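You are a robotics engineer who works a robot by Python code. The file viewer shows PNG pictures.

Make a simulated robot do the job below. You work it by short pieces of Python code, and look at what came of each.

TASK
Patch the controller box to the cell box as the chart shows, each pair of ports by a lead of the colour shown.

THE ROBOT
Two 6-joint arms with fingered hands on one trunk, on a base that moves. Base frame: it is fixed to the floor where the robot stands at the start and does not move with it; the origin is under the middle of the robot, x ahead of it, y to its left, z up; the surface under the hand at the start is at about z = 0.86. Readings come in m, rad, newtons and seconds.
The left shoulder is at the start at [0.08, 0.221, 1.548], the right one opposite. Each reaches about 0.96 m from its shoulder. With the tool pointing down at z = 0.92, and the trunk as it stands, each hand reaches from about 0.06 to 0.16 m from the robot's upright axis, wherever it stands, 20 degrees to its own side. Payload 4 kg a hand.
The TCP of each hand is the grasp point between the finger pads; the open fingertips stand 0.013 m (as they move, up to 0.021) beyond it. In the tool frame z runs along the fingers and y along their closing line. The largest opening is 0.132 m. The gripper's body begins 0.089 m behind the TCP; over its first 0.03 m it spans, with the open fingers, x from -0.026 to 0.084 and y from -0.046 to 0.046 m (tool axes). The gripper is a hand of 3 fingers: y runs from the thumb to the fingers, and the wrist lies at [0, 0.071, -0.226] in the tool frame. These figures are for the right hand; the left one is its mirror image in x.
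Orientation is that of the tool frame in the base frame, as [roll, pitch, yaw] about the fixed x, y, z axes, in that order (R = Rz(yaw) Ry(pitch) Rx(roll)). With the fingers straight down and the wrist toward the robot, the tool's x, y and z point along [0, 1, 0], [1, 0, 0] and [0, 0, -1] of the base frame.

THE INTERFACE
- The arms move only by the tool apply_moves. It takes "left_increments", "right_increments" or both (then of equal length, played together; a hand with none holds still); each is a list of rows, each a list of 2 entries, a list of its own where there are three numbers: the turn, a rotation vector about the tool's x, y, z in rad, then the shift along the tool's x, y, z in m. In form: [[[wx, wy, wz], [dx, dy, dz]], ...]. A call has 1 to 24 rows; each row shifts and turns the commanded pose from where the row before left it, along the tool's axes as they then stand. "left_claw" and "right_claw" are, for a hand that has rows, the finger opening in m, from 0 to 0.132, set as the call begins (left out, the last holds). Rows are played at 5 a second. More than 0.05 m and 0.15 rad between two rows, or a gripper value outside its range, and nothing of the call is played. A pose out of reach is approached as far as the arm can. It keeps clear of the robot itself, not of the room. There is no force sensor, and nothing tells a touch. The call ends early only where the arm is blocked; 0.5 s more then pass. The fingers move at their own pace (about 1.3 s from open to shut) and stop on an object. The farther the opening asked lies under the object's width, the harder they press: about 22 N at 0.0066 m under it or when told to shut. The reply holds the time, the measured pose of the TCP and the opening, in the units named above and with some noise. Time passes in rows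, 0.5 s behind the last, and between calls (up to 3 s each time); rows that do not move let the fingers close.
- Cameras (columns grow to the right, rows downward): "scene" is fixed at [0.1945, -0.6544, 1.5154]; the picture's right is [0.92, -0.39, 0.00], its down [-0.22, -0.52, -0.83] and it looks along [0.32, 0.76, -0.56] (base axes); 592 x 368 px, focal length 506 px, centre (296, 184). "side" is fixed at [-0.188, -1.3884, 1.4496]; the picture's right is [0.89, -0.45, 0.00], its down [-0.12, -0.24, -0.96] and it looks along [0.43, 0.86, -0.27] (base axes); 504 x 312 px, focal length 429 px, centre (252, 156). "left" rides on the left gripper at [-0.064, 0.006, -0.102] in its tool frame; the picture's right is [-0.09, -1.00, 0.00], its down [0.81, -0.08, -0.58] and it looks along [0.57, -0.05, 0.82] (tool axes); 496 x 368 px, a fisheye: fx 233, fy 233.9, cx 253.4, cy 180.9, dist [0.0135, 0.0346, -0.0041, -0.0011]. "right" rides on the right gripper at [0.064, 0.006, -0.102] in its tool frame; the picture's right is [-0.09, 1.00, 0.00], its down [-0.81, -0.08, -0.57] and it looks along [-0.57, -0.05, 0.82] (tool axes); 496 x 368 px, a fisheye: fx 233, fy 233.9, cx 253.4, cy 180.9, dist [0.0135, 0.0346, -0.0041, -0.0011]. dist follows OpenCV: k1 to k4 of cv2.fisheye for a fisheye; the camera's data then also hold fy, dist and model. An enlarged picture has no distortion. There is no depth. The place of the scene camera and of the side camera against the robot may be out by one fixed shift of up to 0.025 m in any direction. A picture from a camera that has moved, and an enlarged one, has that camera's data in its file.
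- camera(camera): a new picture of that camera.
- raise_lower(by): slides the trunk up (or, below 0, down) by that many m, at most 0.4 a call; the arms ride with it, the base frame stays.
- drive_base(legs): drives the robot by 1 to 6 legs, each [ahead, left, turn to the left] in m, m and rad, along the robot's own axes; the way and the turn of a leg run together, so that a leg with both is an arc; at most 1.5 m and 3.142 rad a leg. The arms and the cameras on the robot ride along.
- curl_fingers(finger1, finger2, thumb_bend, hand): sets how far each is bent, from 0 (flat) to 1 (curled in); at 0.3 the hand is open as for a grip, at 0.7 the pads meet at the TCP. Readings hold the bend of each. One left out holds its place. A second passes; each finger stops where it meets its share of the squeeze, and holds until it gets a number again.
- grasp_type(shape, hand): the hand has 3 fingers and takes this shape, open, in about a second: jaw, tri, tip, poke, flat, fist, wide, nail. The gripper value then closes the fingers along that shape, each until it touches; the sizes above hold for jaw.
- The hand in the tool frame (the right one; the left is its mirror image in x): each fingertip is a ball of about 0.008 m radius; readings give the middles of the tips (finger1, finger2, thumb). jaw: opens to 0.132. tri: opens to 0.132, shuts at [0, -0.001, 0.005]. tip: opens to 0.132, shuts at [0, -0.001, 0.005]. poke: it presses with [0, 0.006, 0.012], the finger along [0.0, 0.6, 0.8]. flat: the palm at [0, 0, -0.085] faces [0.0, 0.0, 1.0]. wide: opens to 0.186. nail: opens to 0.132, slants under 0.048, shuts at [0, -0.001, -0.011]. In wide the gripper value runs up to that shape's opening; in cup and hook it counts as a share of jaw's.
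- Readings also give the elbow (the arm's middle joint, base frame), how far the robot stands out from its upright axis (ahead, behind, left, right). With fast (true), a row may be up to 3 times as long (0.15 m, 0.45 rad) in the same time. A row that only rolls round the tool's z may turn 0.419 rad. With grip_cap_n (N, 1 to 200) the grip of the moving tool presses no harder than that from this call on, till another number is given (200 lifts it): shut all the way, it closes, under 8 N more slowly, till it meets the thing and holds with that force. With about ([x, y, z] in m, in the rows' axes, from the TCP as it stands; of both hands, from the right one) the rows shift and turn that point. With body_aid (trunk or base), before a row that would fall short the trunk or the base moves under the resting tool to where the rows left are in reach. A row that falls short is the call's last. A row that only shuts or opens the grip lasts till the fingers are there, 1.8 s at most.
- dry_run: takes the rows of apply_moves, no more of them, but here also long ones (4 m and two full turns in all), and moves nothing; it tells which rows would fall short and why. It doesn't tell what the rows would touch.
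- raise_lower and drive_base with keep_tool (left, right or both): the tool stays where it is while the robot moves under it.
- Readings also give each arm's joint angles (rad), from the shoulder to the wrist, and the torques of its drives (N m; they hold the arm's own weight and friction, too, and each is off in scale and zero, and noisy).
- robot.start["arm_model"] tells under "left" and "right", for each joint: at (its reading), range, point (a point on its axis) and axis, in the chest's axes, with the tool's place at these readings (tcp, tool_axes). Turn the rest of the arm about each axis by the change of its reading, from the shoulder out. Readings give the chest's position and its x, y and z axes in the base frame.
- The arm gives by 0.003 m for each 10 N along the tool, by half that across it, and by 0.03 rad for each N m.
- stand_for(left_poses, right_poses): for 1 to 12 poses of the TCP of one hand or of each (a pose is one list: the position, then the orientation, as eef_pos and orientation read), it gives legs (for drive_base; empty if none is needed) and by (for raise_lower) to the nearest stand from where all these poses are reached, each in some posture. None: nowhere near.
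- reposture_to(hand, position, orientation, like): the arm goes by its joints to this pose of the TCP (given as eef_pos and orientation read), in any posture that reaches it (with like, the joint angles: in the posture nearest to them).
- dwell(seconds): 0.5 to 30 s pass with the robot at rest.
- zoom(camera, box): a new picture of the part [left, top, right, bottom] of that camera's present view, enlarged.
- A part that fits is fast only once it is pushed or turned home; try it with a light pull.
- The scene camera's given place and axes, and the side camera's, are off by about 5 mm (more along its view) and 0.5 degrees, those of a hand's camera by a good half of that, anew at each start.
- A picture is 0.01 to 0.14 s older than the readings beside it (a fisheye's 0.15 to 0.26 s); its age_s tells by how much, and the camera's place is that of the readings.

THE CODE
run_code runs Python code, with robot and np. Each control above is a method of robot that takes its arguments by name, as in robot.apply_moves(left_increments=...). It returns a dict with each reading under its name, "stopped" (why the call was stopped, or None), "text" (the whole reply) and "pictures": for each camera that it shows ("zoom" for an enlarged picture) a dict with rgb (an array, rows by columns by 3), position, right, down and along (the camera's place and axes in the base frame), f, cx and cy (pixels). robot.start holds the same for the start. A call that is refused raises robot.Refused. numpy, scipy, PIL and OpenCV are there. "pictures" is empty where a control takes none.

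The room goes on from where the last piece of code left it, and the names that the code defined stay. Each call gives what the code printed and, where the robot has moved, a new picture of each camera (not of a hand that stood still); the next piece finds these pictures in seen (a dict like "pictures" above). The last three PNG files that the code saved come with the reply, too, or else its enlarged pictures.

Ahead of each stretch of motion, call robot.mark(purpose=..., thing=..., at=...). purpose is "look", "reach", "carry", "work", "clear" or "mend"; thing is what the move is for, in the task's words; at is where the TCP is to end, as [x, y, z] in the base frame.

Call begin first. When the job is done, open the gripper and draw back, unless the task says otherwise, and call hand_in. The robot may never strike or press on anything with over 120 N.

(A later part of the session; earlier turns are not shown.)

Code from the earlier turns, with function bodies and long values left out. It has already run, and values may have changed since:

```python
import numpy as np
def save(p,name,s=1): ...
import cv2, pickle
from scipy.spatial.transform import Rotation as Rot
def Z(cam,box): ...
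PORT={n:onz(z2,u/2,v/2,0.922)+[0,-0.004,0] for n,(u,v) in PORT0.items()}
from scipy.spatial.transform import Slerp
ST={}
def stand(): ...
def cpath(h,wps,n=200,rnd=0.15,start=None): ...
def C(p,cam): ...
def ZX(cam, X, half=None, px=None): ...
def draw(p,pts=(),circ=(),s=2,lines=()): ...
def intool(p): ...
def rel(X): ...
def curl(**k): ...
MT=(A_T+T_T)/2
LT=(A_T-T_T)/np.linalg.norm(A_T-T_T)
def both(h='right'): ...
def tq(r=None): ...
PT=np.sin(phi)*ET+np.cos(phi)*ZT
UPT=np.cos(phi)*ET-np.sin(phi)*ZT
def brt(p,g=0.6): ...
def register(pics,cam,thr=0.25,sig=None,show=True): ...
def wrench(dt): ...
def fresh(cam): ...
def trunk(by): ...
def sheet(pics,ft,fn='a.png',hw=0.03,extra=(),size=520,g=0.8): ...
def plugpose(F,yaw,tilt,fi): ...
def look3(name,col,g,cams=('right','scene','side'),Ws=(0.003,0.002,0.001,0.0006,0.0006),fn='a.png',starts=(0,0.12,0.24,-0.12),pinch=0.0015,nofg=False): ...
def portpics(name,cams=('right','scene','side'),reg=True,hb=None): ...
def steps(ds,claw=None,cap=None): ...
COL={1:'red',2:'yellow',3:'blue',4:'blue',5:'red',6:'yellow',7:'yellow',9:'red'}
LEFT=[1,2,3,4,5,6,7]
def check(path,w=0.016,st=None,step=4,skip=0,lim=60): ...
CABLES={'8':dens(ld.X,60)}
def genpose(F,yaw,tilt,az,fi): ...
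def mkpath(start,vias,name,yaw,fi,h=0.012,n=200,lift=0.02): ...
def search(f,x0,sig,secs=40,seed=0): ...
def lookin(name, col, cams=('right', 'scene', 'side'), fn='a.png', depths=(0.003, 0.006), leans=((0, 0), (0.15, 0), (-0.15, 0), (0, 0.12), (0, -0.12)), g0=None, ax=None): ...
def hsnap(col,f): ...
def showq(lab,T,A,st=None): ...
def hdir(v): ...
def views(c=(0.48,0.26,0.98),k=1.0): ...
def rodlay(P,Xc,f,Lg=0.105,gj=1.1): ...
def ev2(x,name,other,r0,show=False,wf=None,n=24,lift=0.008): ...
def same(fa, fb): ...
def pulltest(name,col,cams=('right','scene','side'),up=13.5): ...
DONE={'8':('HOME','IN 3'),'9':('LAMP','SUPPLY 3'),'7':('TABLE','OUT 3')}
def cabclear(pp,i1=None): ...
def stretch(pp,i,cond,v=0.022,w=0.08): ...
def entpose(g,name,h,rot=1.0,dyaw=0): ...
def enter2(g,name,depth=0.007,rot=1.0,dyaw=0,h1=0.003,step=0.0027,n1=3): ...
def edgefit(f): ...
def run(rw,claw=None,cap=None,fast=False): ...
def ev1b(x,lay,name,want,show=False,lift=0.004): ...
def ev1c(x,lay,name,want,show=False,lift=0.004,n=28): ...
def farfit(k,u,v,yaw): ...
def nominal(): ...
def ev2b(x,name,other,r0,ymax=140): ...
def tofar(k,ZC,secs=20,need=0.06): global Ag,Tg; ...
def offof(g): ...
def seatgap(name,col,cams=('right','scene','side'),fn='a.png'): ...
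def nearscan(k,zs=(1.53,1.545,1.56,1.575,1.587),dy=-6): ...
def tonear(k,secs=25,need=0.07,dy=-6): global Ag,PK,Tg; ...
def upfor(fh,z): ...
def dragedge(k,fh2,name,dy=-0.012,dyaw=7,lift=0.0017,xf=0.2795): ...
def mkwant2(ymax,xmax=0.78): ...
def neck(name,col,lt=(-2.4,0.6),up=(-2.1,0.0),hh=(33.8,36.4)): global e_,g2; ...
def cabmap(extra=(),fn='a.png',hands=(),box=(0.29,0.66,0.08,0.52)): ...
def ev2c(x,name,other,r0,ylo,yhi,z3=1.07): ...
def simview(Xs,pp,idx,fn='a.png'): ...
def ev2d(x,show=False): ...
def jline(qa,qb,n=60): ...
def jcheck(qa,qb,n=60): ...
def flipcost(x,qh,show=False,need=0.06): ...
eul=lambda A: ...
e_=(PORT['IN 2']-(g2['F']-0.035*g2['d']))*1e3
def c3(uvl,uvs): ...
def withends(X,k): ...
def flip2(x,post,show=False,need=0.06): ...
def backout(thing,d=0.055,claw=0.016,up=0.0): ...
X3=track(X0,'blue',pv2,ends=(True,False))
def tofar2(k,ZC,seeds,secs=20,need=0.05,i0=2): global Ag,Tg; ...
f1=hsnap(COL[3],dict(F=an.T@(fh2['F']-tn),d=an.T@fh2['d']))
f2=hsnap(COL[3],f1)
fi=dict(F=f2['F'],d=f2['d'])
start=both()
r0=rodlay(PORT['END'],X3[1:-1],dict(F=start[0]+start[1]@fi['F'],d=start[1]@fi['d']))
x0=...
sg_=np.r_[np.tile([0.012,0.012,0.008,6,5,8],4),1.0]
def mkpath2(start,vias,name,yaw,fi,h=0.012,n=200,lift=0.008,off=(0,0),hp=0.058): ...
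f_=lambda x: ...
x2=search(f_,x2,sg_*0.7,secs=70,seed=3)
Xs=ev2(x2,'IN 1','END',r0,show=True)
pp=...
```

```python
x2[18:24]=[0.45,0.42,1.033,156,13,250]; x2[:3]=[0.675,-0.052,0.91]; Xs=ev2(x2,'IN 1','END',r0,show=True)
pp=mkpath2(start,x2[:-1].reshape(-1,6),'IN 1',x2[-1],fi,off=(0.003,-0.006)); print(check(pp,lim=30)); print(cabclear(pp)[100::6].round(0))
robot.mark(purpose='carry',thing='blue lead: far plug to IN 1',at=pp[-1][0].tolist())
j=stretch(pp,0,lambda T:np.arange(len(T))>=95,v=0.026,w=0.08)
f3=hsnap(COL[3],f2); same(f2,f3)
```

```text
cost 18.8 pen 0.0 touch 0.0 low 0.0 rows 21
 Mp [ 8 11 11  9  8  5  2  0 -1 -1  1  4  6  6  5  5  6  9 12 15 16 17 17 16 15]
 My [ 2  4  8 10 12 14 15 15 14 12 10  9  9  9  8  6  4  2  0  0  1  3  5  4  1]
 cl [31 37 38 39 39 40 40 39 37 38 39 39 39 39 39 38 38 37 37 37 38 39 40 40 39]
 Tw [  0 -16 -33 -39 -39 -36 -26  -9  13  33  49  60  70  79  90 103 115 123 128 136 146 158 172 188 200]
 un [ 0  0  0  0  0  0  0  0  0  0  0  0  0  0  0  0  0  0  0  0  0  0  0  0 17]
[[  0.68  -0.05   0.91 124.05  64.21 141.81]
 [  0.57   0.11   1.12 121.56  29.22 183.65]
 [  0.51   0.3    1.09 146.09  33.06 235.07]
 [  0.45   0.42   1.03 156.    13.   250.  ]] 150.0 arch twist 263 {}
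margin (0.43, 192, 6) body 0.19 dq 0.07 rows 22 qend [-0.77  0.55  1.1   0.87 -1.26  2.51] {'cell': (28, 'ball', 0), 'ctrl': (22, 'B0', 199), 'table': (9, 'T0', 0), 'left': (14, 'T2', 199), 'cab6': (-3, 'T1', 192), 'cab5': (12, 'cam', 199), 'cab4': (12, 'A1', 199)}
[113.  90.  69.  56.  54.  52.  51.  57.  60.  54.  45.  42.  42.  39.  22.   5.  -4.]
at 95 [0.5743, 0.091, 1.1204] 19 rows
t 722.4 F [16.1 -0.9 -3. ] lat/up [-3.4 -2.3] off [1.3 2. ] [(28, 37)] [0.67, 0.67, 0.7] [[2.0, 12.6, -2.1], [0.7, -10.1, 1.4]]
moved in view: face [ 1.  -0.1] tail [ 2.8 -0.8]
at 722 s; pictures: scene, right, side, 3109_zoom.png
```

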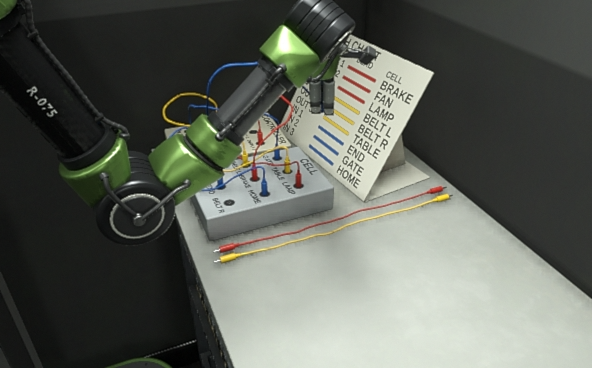

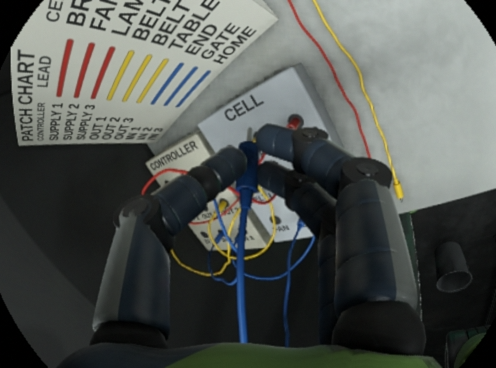

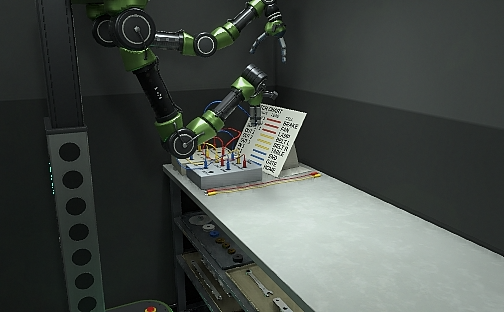

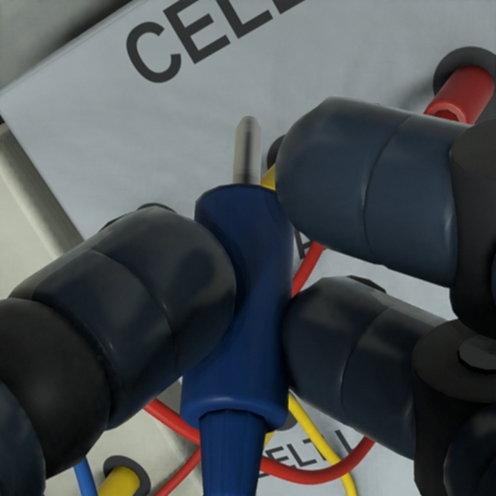

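```python
j=stretch(pp,j,lambda T:np.arange(len(T))>=176,v=0.026,w=0.08)
f4=hsnap(COL[3],f3); same(f3,f4)
_z=Z('scene',[120,30,340,210])
```

```text
at 176 [0.4526, 0.4192, 1.0426] 16 rows
t 726.6 F [17.4 -0.7 -3.1] lat/up [-4.6  4.7] off [0.7 4. ] [(27, 34)] [0.67, 0.67, 0.7] [[2.0, 12.6, -2.1], [0.7, -10.1, 1.4]]
moved in view: face [ 0.3 -0.8] tail [-0.1  0.5]
at 727 s; pictures: scene, right, side, 3114_zoom.png, 3115_zoom.png
```

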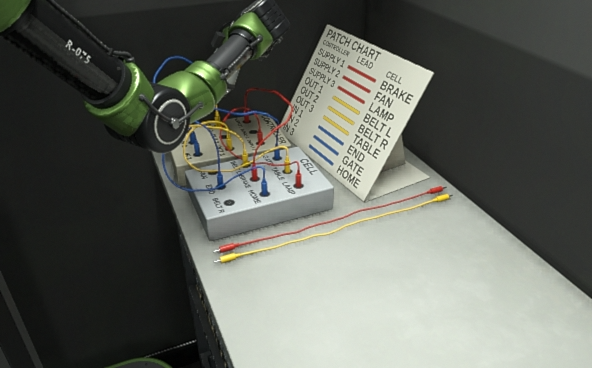

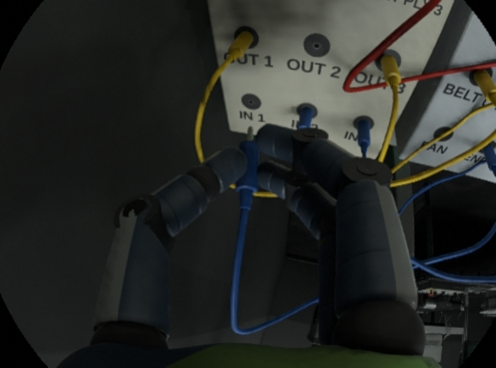

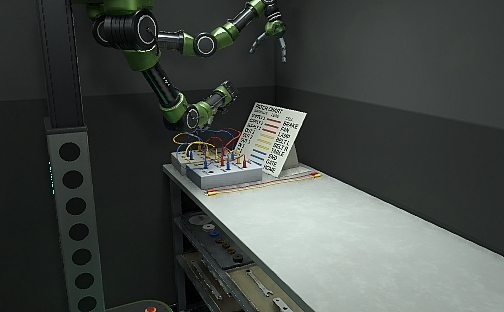

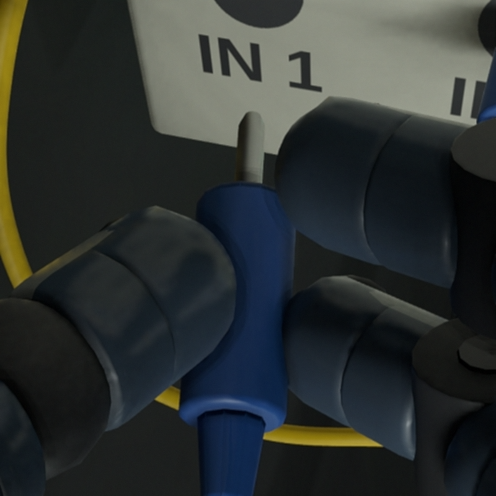

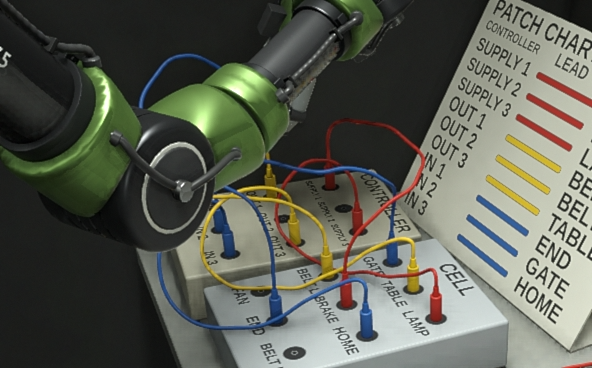

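```python
_d=(f4['d']+f3['d']*0.3); fi=dict(F=f4['F'],d=_d/np.linalg.norm(_d)); start=both(); P_=PORT['IN 1']
pp=cpath('right',[plugpose(P_+[0.006,-0.006,0.062],150,0,fi),plugpose(P_+[0,0,0.0255],150,0,fi)],start=start,n=100,rnd=0.05); print(check(pp,lim=30))
print(check([plugpose(P_+[0,0,h],150,0,fi) for h in (0.0255,0.005,0.005)],step=1,lim=30))
j=stretch(pp,0,lambda T:np.arange(len(T))>=99,v=0.02,w=0.07)
f5=hsnap(COL[3],f4); same(f4,f5)
g=look3('IN 1',COL[3],f5,cams=('right','side'))
```

```text
margin (0.4, 68, 6) body 0.27 dq 0.02 rows 4 qend [-0.77  0.59  1.05  0.86 -1.29  2.53] {'ctrl': (23, 'B0', 99), 'left': (9, 'T2', 99), 'cab6': (-7, 'T1', 76), 'cab5': (9, 'cam', 99), 'cab4': (17, 'A1', 99)}
margin (0.47, 0, 6) body 0.27 dq 0.07 rows 1 qend [-0.77  0.6   0.98  0.87 -1.24  2.48] {'ctrl': (2, 'B0', 1), 'left': (9, 'T2', 0), 'cab6': (3, 'T2', 2), 'cab5': (4, 'cam', 2), 'cab4': (12, 'A1', 2)}
at 99 [0.4004, 0.4541, 0.9652] 8 rows
t 728.8 F [16.7 -0.8 -2.6] lat/up [-3.8  1.8] off [1.2 3.1] [(29, 37)] [0.67, 0.67, 0.7] [[2.0, 12.6, -2.1], [0.4, -9.7, 1.9]]
moved in view: face [-0.1  0.2] tail [-0.  -0.2]
right 6 discs [2.5 0.7 0.2 4.1 0.6 1.5] rms 0.29
scores [np.float32(49.2), np.float32(49.2), np.float32(49.2), np.float32(49.2)]
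IN 1 tip-port [ 0.56 -3.53 11.1 ] lean deg [ 4.8 -1.2] [(28, 32), (37, 40)] sd [0.06 0.03 0.05] | in hand [17.46 -0.84 -2.53] [-5.6  7.7] pinch over face 16.0 off [0.7 4.6] hand-read [-0.3 -1.8 -0.9]
at 729 s; pictures: scene, right, side, a.png
```

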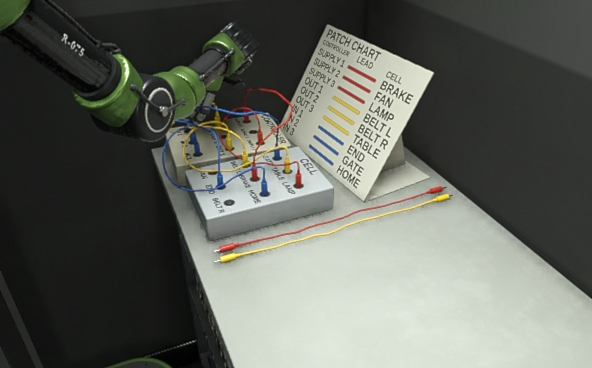

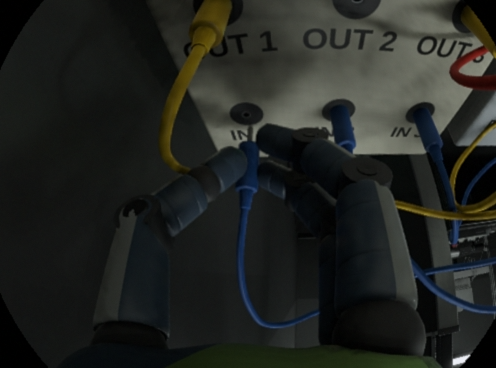

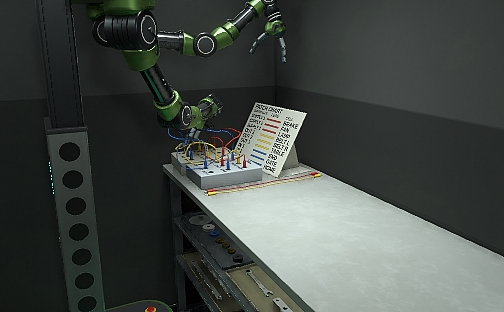

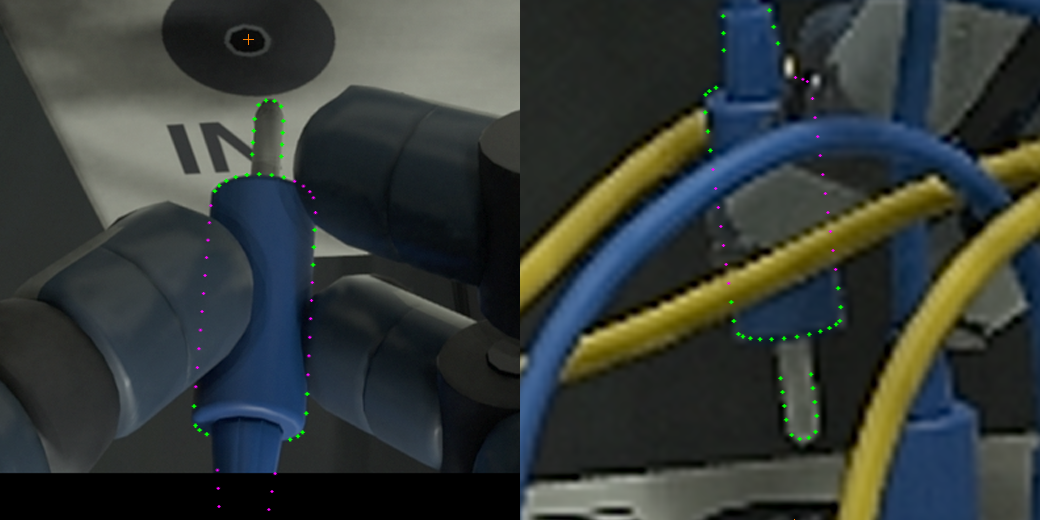

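```python
E_=entpose(g,'IN 1',-0.008,1.0); showq('entry',*E_); print(check([both(),E_],step=1,lim=20))
robot.mark(purpose='work',thing='blue lead plug into IN 1',at=E_[0].tolist())
t0=tq(); enter2(g,'IN 1',depth=0.0085,rot=1.0); w_=wrench(tq()-t0); print(w_.round(1))
g1=lookin('IN 1',COL[3],cams=('right','side'))
```

```text
entry                  F [-0.75  0.65  0.87 -2.19  1.25 -0.69] m0.52 b0.29  N [-0.75  0.65  0.87  0.96 -1.25  2.45] m0.52 b0.29
margin (0.47, 0, 6) body 0.27 dq 0.19 rows 1 qend [-0.75  0.65  0.87  0.96 -1.25  2.45] {'ctrl': (2, 'B0', 1), 'left': (9, 'T2', 1), 'cab6': (6, 'T2', 1), 'cab5': (0, 'cam', 1), 'cab4': (15, 'A1', 1)}
[-0.1  0.5  2.3]
right 4 discs [3.  0.8 0.4 5.3 0.5 0.6] rms 0.1
IN 1 gap 8.7 lean [-0.1  0.6] [(23, 30), (18, 32)] score 50 pinch over face 14.8 off [0.7 4.8] tips [[2.0, 12.6, -2.1], [0.4, -9.7, 1.9]] [0.67, 0.67, 0.71]
at 731 s; pictures: scene, right, side, a.png
```

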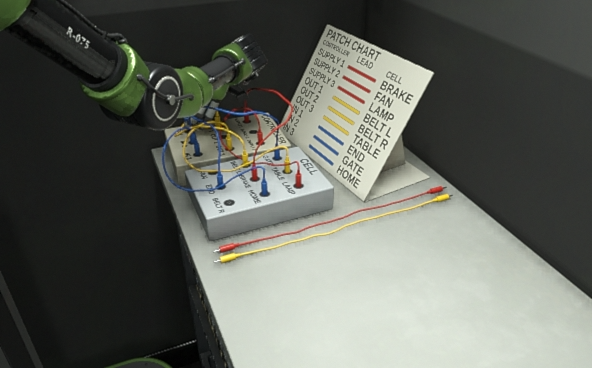

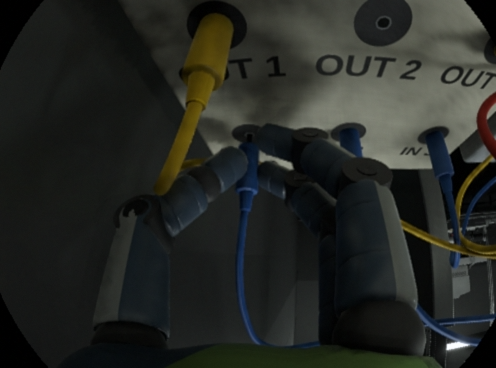

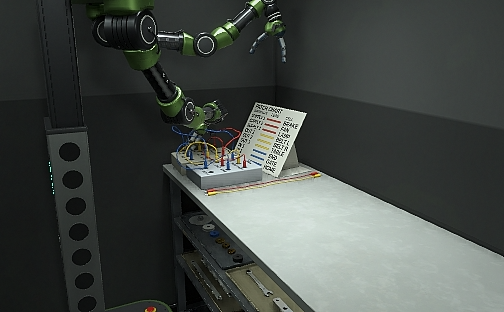

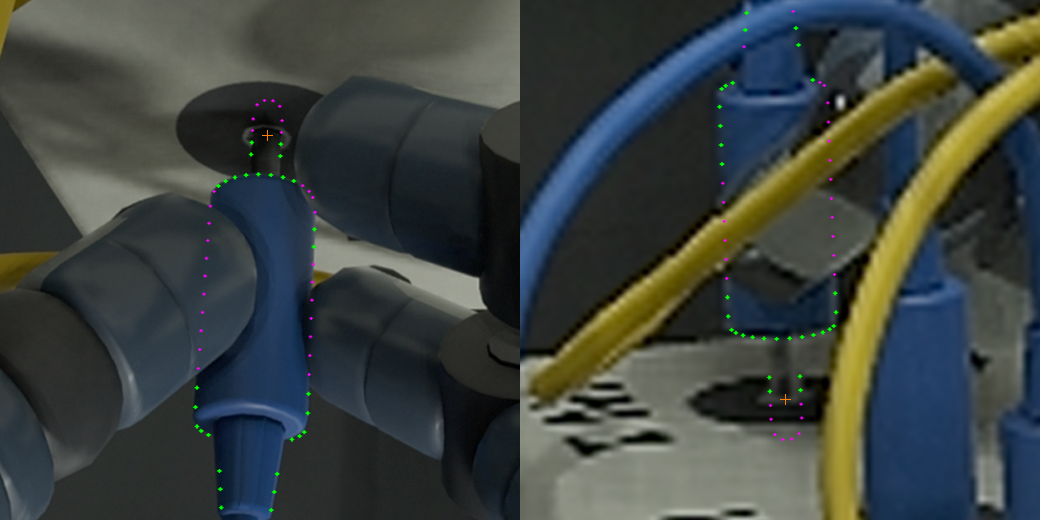

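```python
steps([(0,0,-1.6),(0,0,-1.6)]); w_=wrench(tq()-t0); print(w_.round(1))
g1=lookin('IN 1',COL[3],cams=('right','side'))
```

```text
[ 0.  -0.5  1.2]
right 4 discs [ 2.9 -1.3  1.2  2.6 -0.3 -0.3] rms 0.19
IN 1 gap 8.9 lean [ 2.8 -8.2] [(20, 35), (23, 30)] score 53 pinch over face 9.2 off [-0.6  6.8] tips [[0.0, 9.3, -2.1], [-0.1, -15.6, -1.2]] [0.67, 0.7, 0.67]
at 732 s; pictures: scene, right, side, a.png
```

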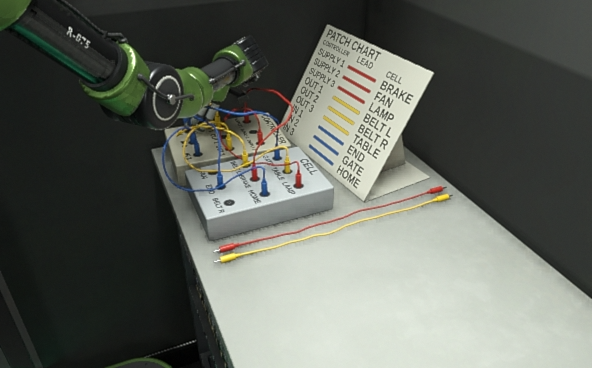

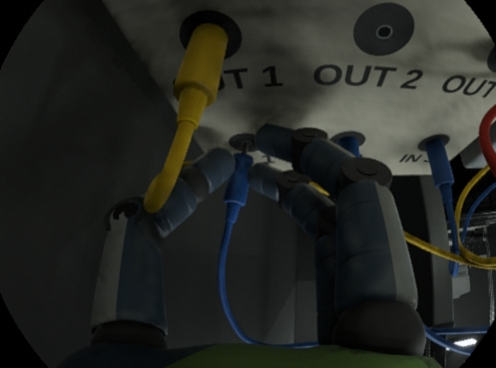

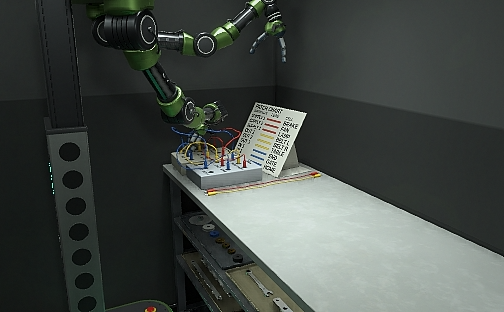

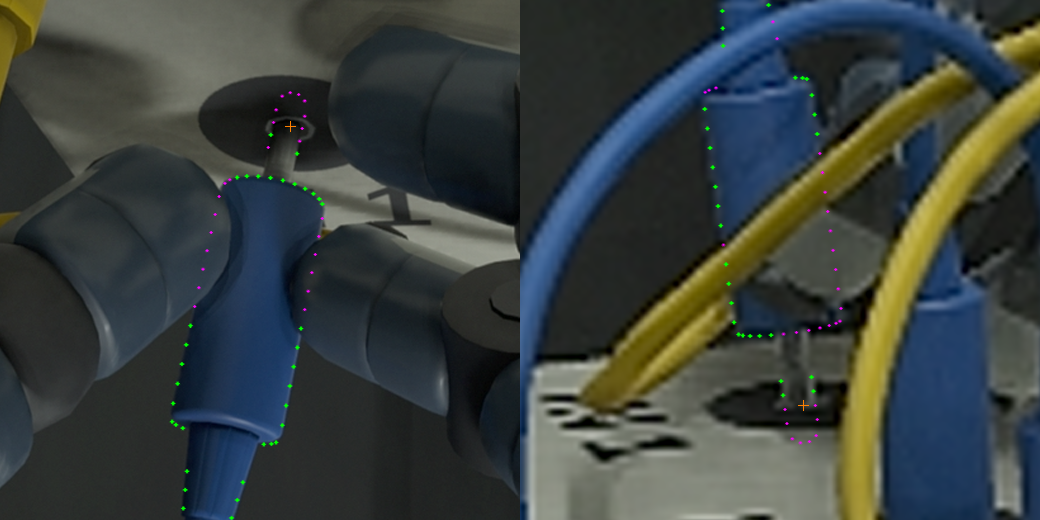

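```python
def toneck(g,A2,offs,claw=0.014,dz=0.0,dry=False):
    T,A=both(); Th,Ah=g['hand']; sl=Slerp([0,1],Rot.from_matrix([A,A2])); ps=[(T,A),(T+[0,0,dz],A)]
    for (h,l,u,s) in offs:
        a=sl(s).as_matrix(); Ae=a@A.T@Ah; tgt=g['F']-h*1e-3*g['d']+Ae@(l*LT+u*UPT)*1e-3; ps.append((T+(tgt-Ae@(MT+0.0003*PT-0.0005*UPT)-Th)+[0,0,dz],a))
    print('shift',((ps[-1][0]-T)*1e3).round(1),check(ps,step=1,lim=15))
    if dry: return ps
    return run([[Rot.from_matrix(aa.T@ab).as_rotvec().tolist(),(aa.T@(tb-ta)).tolist()] for (ta,aa),(tb,ab) in zip(ps[:-1],ps[1:])],claw=claw,cap=9)
robot.mark(purpose='mend',thing='blue lead plug in IN 1',at=(g1['F']-0.035*g1['d']).tolist())
toneck(g1,nominal(),[(18,0,5,0.3),(29,-0.3,2,0.7),(35.5,-1.0,-1.2,1)],dz=0.0004)
g2=lookin('IN 1',COL[3],cams=('right','side'))
```

```text
shift [-7.9 11.3 27. ] margin (0.48, 4, 6) body 0.26 dq 0.12 rows 2 qend [-0.81  0.55  1.14  0.82 -1.24  2.52] {'ctrl': (0, 'B0', 0), 'left': (-1, 'T2', 4), 'cab6': (4, 'T2', 1), 'cab5': (1, 'cam', 1)}
right 4 discs [ 4.  -2.   1.4  0.7  0.7  1.8] rms 0.29
IN 1 gap 9.3 lean [ 1.5 -4.1] [(27, 33), (32, 36)] score 58 pinch over face 34.8 off [-4.  -2.8] tips [[1.0, 16.8, 0.4], [-0.7, -17.1, -1.1]] [0.66, 0.66, 0.65]
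at 734 s; pictures: scene, right, side, a.png
```

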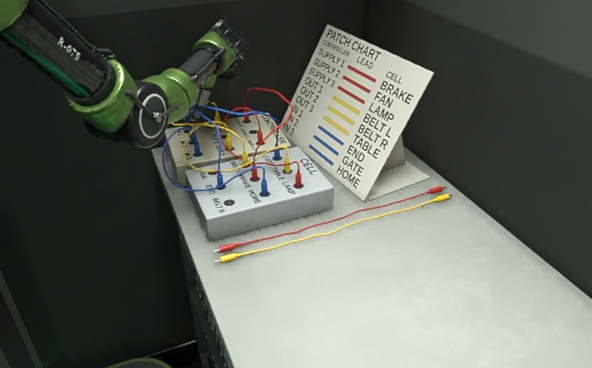

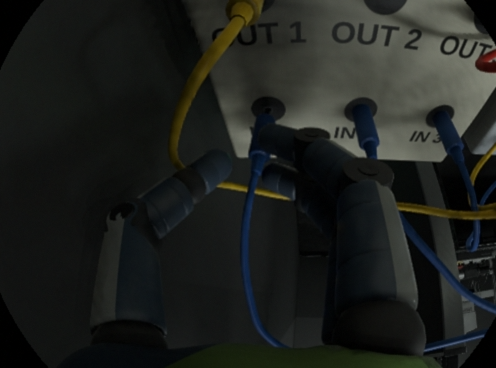

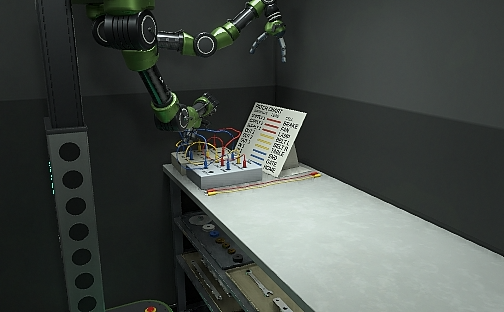

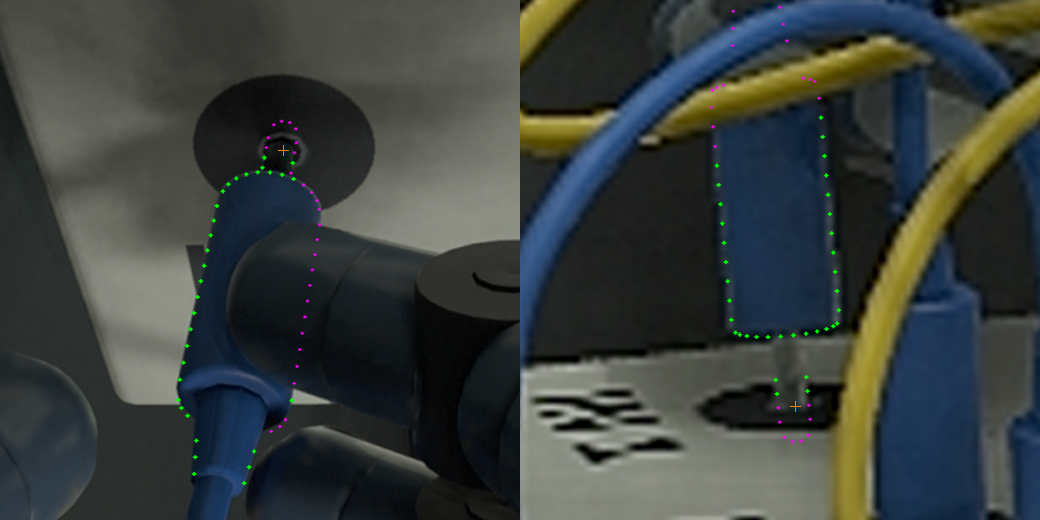

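```python
_pc=portpics('IN 1',('side',)); _p=fresh('right'); _z=[Z('right',[160,90,340,270]),Z('right',[190,0,350,110]),Z('right',[300,10,470,170])]; (h1,*_),_x=register(_z,'right')
_s=C(ZX('side',PORT['IN 1']+[0,0,0.03]),'side')
save(np.hstack([brt(h1,0.6)['rgb'],cv2.resize(brt(_s,0.8)['rgb'],(801,496))]),'a.png')
```

```text
right 4 discs [ 4.1 -2.   1.3  0.8  0.3  1.9] rms 0.08
at 734 s; pictures: a.png
```

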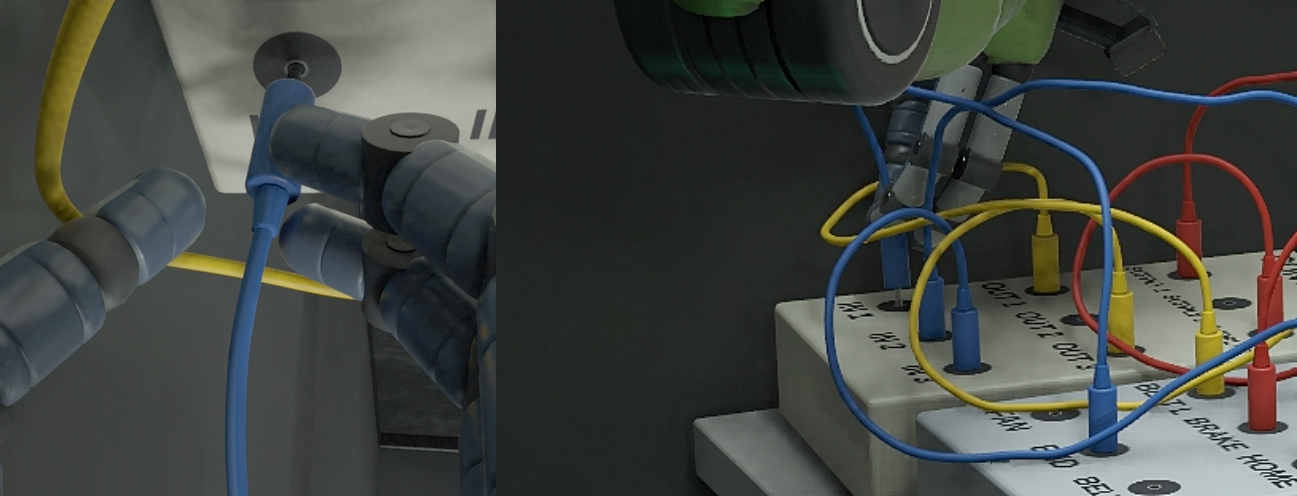

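```python
_d=3.4*hdir(LT)+1.9*hdir(UPT)+np.array([0,0,0.8]); print(_d.round(2)); steps([tuple(_d)])
def neck(name,col,lt=(-2.4,0.6),up=(-2.1,0.0),hh=(33.8,36.4),cams=('right','scene','side')):
    global g2,e_
    g2=lookin(name,col,cams); o=offof(g2); h=-(g2['pinch']-g2['F'])@g2['d']*1e3
    if lt[0]<o[0]<lt[1] and up[0]<o[1]<up[1] and hh[0]<h<hh[1]:
        curl(finger2=0.705,thumb_bend=0.725); g2=lookin(name,col,cams); e_=(PORT[name]-(g2['F']-0.035*g2['d']))*1e3; print('closed; to axis',e_[:2].round(1),'LT %.1f UPT %.1f'%(e_@hdir(LT),e_@hdir(UPT))); g2['P']=PORT[name]; return True
    print('not closed'); return False
ok_=neck('IN 1',COL[3],up=(-1.8,0.3),cams=('right','side'))
```

```text
[-0.05 -3.89  0.8 ]
right 4 discs [ 2.3 -1.2  1.9  0.8 -0.8  3.7] rms 0.28
IN 1 gap 9.2 lean [ 1.2 -4.1] [(24, 36), (32, 36)] score 60 pinch over face 35.6 off [-1.9 -2.2] tips [[1.0, 16.8, 0.4], [-0.7, -17.1, -1.1]] [0.66, 0.66, 0.65]
not closed
at 734 s; pictures: scene, side, a.png
```

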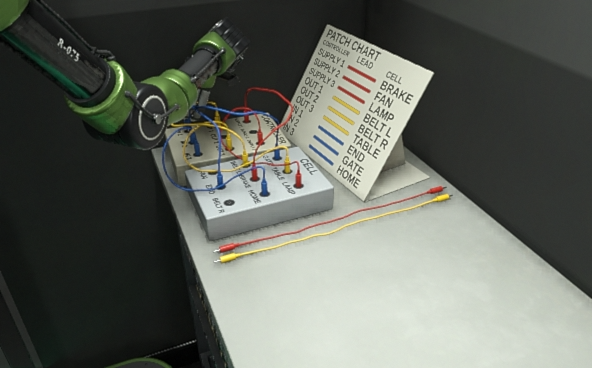

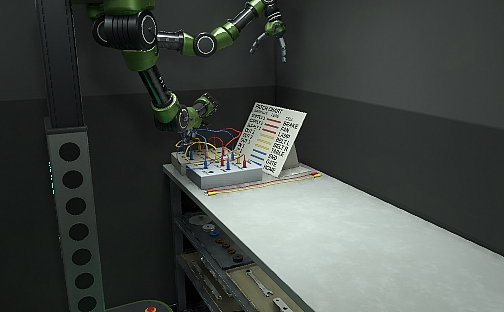

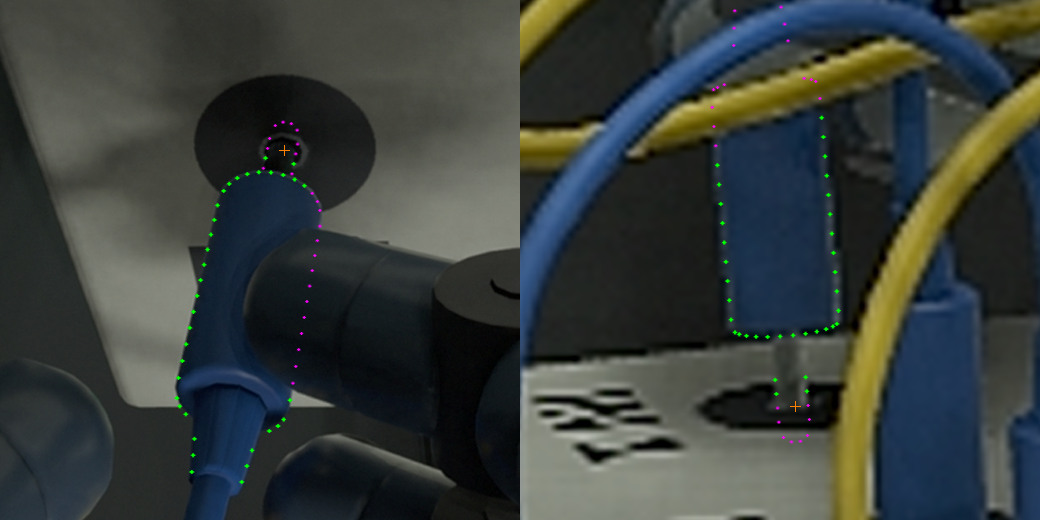

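```python
_d=1.2*hdir(LT)+1.6*hdir(UPT)+np.array([0,0,-0.2]); print(_d.round(2)); steps([tuple(_d)])
ok_=neck('IN 1',COL[3],up=(-1.8,0.4),cams=('right','side'))
```

```text
[ 0.79 -1.84 -0.2 ]
right 4 discs [ 2.1 -0.5  0.8  0.3  0.2  1.5] rms 0.11
IN 1 gap 9.2 lean [ 1.2 -4. ] [(28, 39), (32, 36)] score 64 pinch over face 35.8 off [-0.4 -1.3] tips [[1.0, 16.8, 0.4], [-0.7, -17.1, -1.1]] [0.66, 0.66, 0.65]
bend [0.66, 0.69, 0.73] tips rel [[10.63, 6.54, 20.84], [1.19, 11.05, -2.51], [-0.71, -7.97, 3.37]] w 0.0092
right 4 discs [ 2.8 -0.3  0.7  0.2  0.3  1.4] rms 0.23
IN 1 gap 9.5 lean [ 1.8 -1.3] [(25, 27), (31, 37)] score 51 pinch over face 35.2 off [-0.1 -1.3] tips [[1.2, 11.0, -2.5], [-0.7, -8.0, 3.4]] [0.66, 0.69, 0.73]
closed; to axis [ 1.3 -1.1] LT 0.3 UPT 1.7
at 736 s; pictures: scene, right, side, a.png
```

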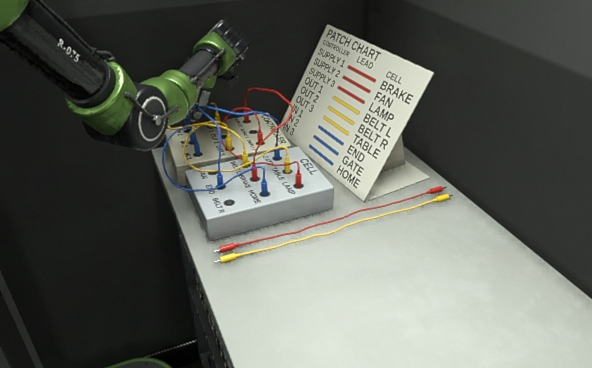

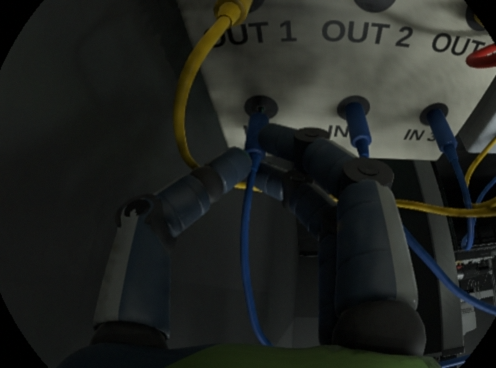

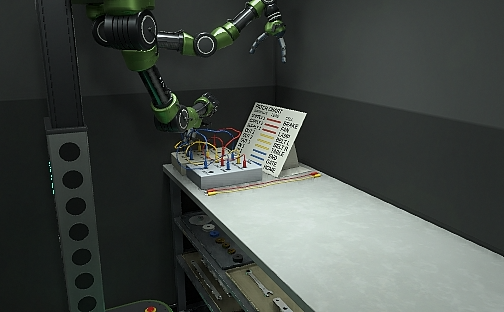

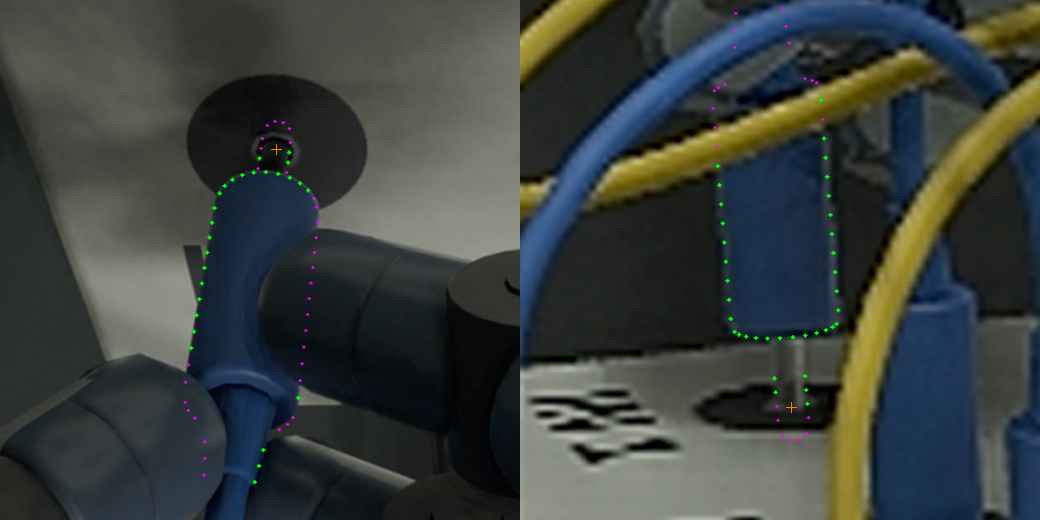

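```python
robot.mark(purpose='work',thing='blue lead plug into IN 1',at=(PORT['IN 1']+[0,0,0.035]).tolist())
_e=e_.copy(); _e[2]=0; _dr=_e+1.0*hdir(UPT); t0=tq()
steps([(_dr[0]*0.6,_dr[1]*0.6,-1.5),(_dr[0]*0.4,_dr[1]*0.4,-2.2)]+[(0,0,-2.76)]*5); print(_dr.round(1),'force',wrench(tq()-t0).round(1),ST['right_bend'],rel(ST['right_fingertips'])[1:].round(1).tolist())
sg=seatgap('IN 1',COL[3],cams=('right','side'))
```

```text
[ 2.2 -1.6  0. ] force [-1.6  0.4 10.1] [0.66, 0.7, 0.7] [[-1.0, 11.0, -1.3], [0.6, -8.5, 2.8]]
right 4 discs [ 1.8  0.  -0.4  4.6  1.2  1.4] rms 0.25
IN 1 gap -0.1 lean [-2.3  0. ] [(21, 21), (26, 37)]
at 739 s; pictures: scene, right, side, a.png
```

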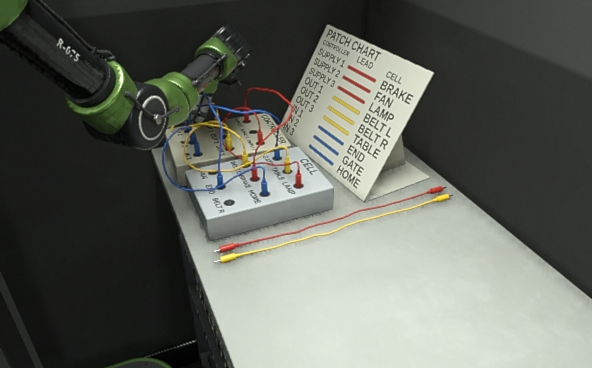

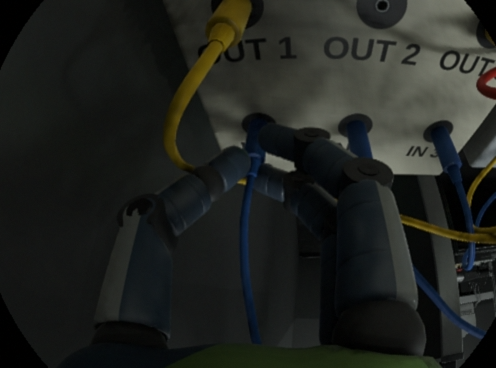

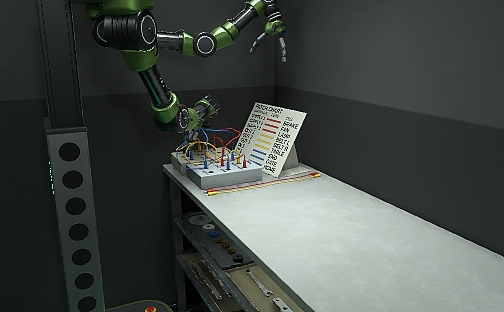

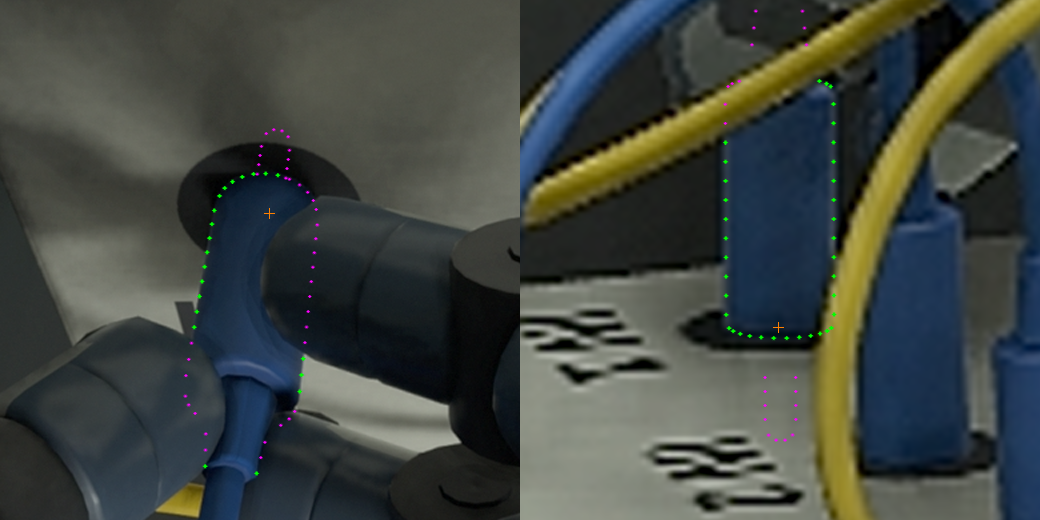

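```python
sg=pulltest('IN 1',COL[3],cams=('right','side'))
T,A=both(); print(A[:,2].round(2)); print(check([(T,A),(T-A[:,2]*0.03,A),(T-A[:,2]*0.055,A)],step=1,lim=30))
```

```text
pull [-0.5  1.5 -1.5] [0.66, 0.7, 0.73] [[-1.3, 10.3, -1.6], [0.0, -8.6, 3.0]]
right 4 discs [ 2.6 -0.8  1.3  0.5 -0.2  2.2] rms 0.04
IN 1 gap -0.2 lean [-1.6  0.4] [(25, 33), (32, 42)]
[-0.39  0.18 -0.9 ]
margin (0.43, 2, 6) body 0.26 dq 0.06 rows 2 qend [-0.75  0.58  1.22  0.82 -1.35  2.57] {'ctrl': (23, 'B0', 0), 'left': (6, 'T2', 0), 'cab6': (-3, 'T0', 1), 'cab5': (21, 'cam', 0), 'cab4': (17, 'A2', 0)}
at 741 s; pictures: scene, right, side, a.png
```

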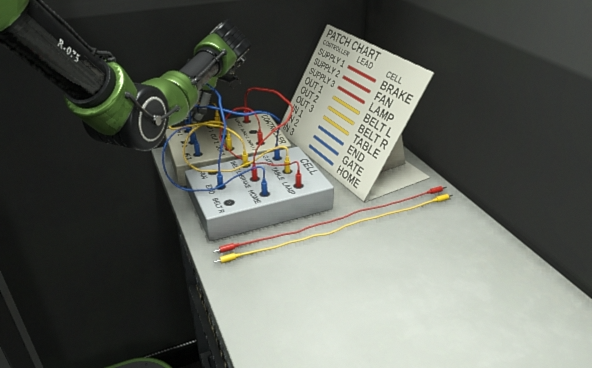

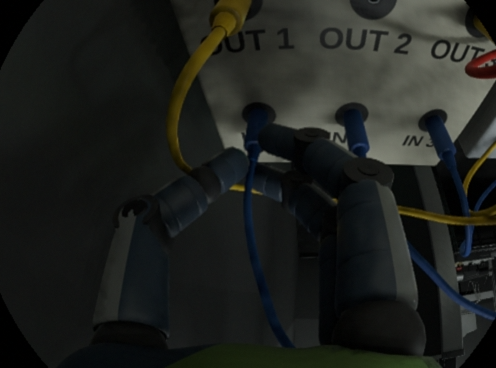

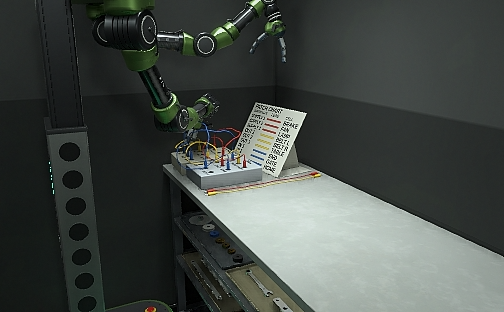

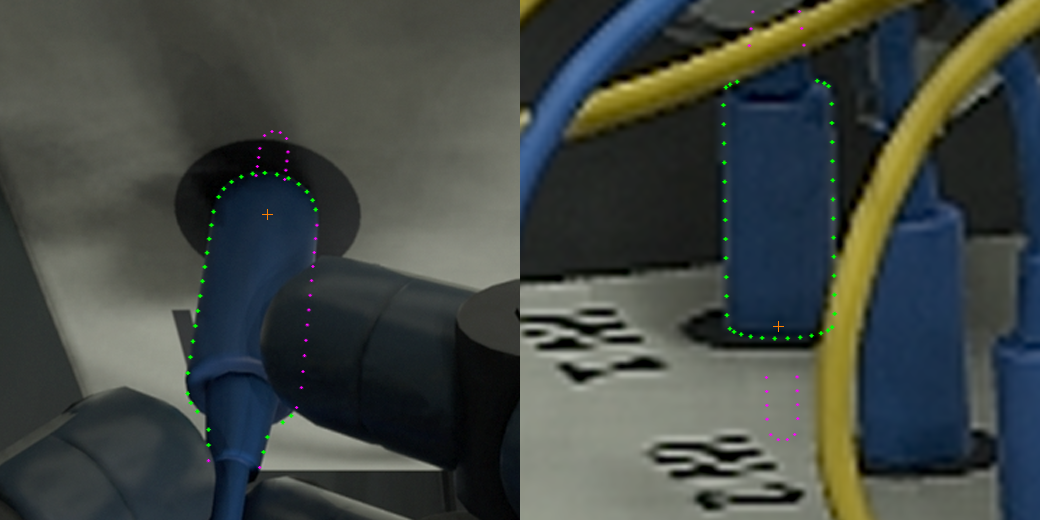

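```python
backout('blue lead plug in IN 1',0.06,claw=0.014)
DONE['3']=('END','IN 1'); LEFT.remove(3)
_p=fresh('right'); _keep=_p
T,A=both(); robot.mark(purpose='clear',thing='blue lead plug in IN 1',at=(T+[0,0,1.555-stand()[3]]).tolist())
save(brt(_p,0.7)['rgb'],'a.png')
```

```text
at 742 s; pictures: scene, right, side, a.png
```

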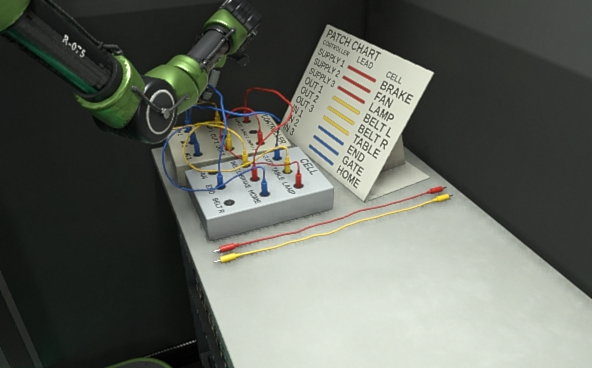

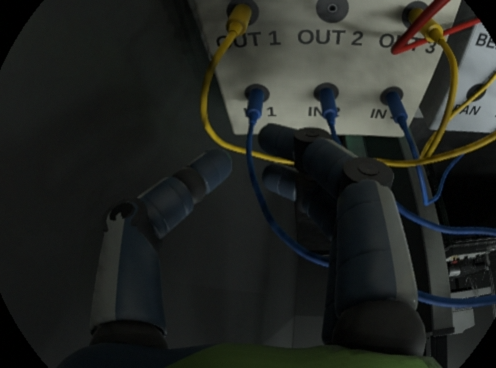

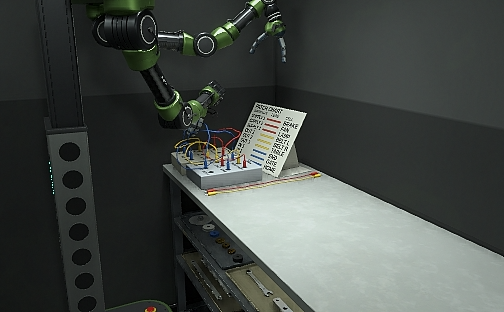

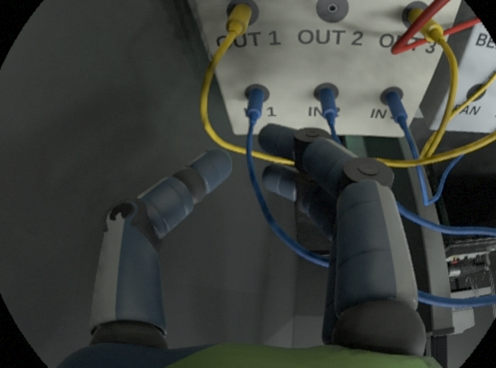

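```python
T,A=both(); _a=C(ZX('side',T,px=45),'side'); _b=C(ZX('left',T,px=50),'left'); _c=Z('right',[200,100,420,320])
save(np.hstack([cv2.resize(brt(x_,0.7)['rgb'],(int(x_['rgb'].shape[1]*520/x_['rgb'].shape[0]),520)) for x_ in (_a,_b,_c)]),'a.png')
```

```text
at 742 s; pictures: a.png
```

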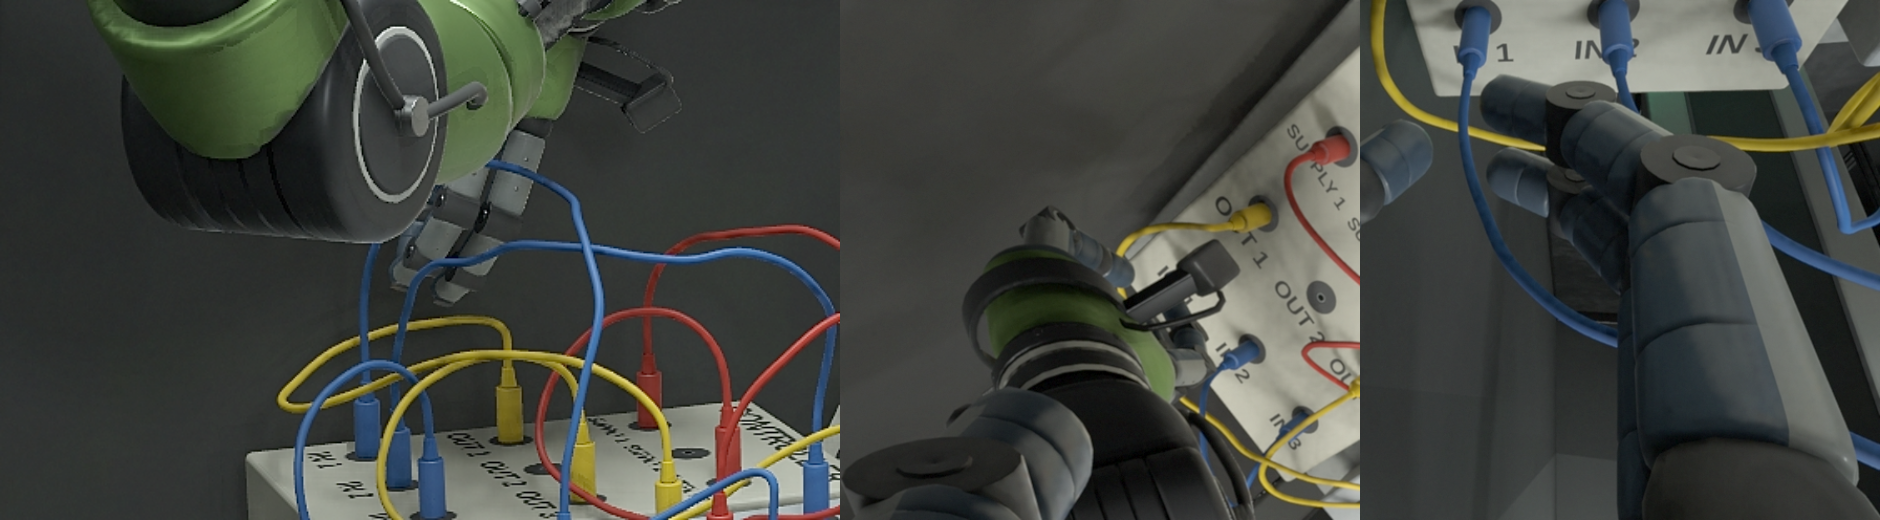

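```python
trunk(1.555-stand()[3]); print(stand(),ST['right_eef_pos'])
pv=views((0.45,0.30,1.0),1.05)
_p=fresh('right'); _z=[Z('right',[100,0,468,368])]; (ph_,),_=register(_z,'right'); pv.append(ph_)
_ims=[draw(brt(p_,0.8),lines=list(CABLES.values())) for p_ in pv]
save(np.hstack([cv2.resize(i,(int(i.shape[1]*600/i.shape[0]),600)) for i in (_ims[0],_ims[2])]),'a.png')
save(np.hstack([cv2.resize(i,(int(i.shape[1]*800/i.shape[0]),800)) for i in (_ims[1],_ims[3])]),'b.png')
```

```text
(0.0053, 0.1656, 0.002, 1.5545) [0.4222, 0.4499, 1.1147]
right 8 discs [ 3.3 -0.9  1.   0.3  0.1  1.4] rms 0.1
at 744 s; pictures: scene, right, left, side, a.png, b.png
```

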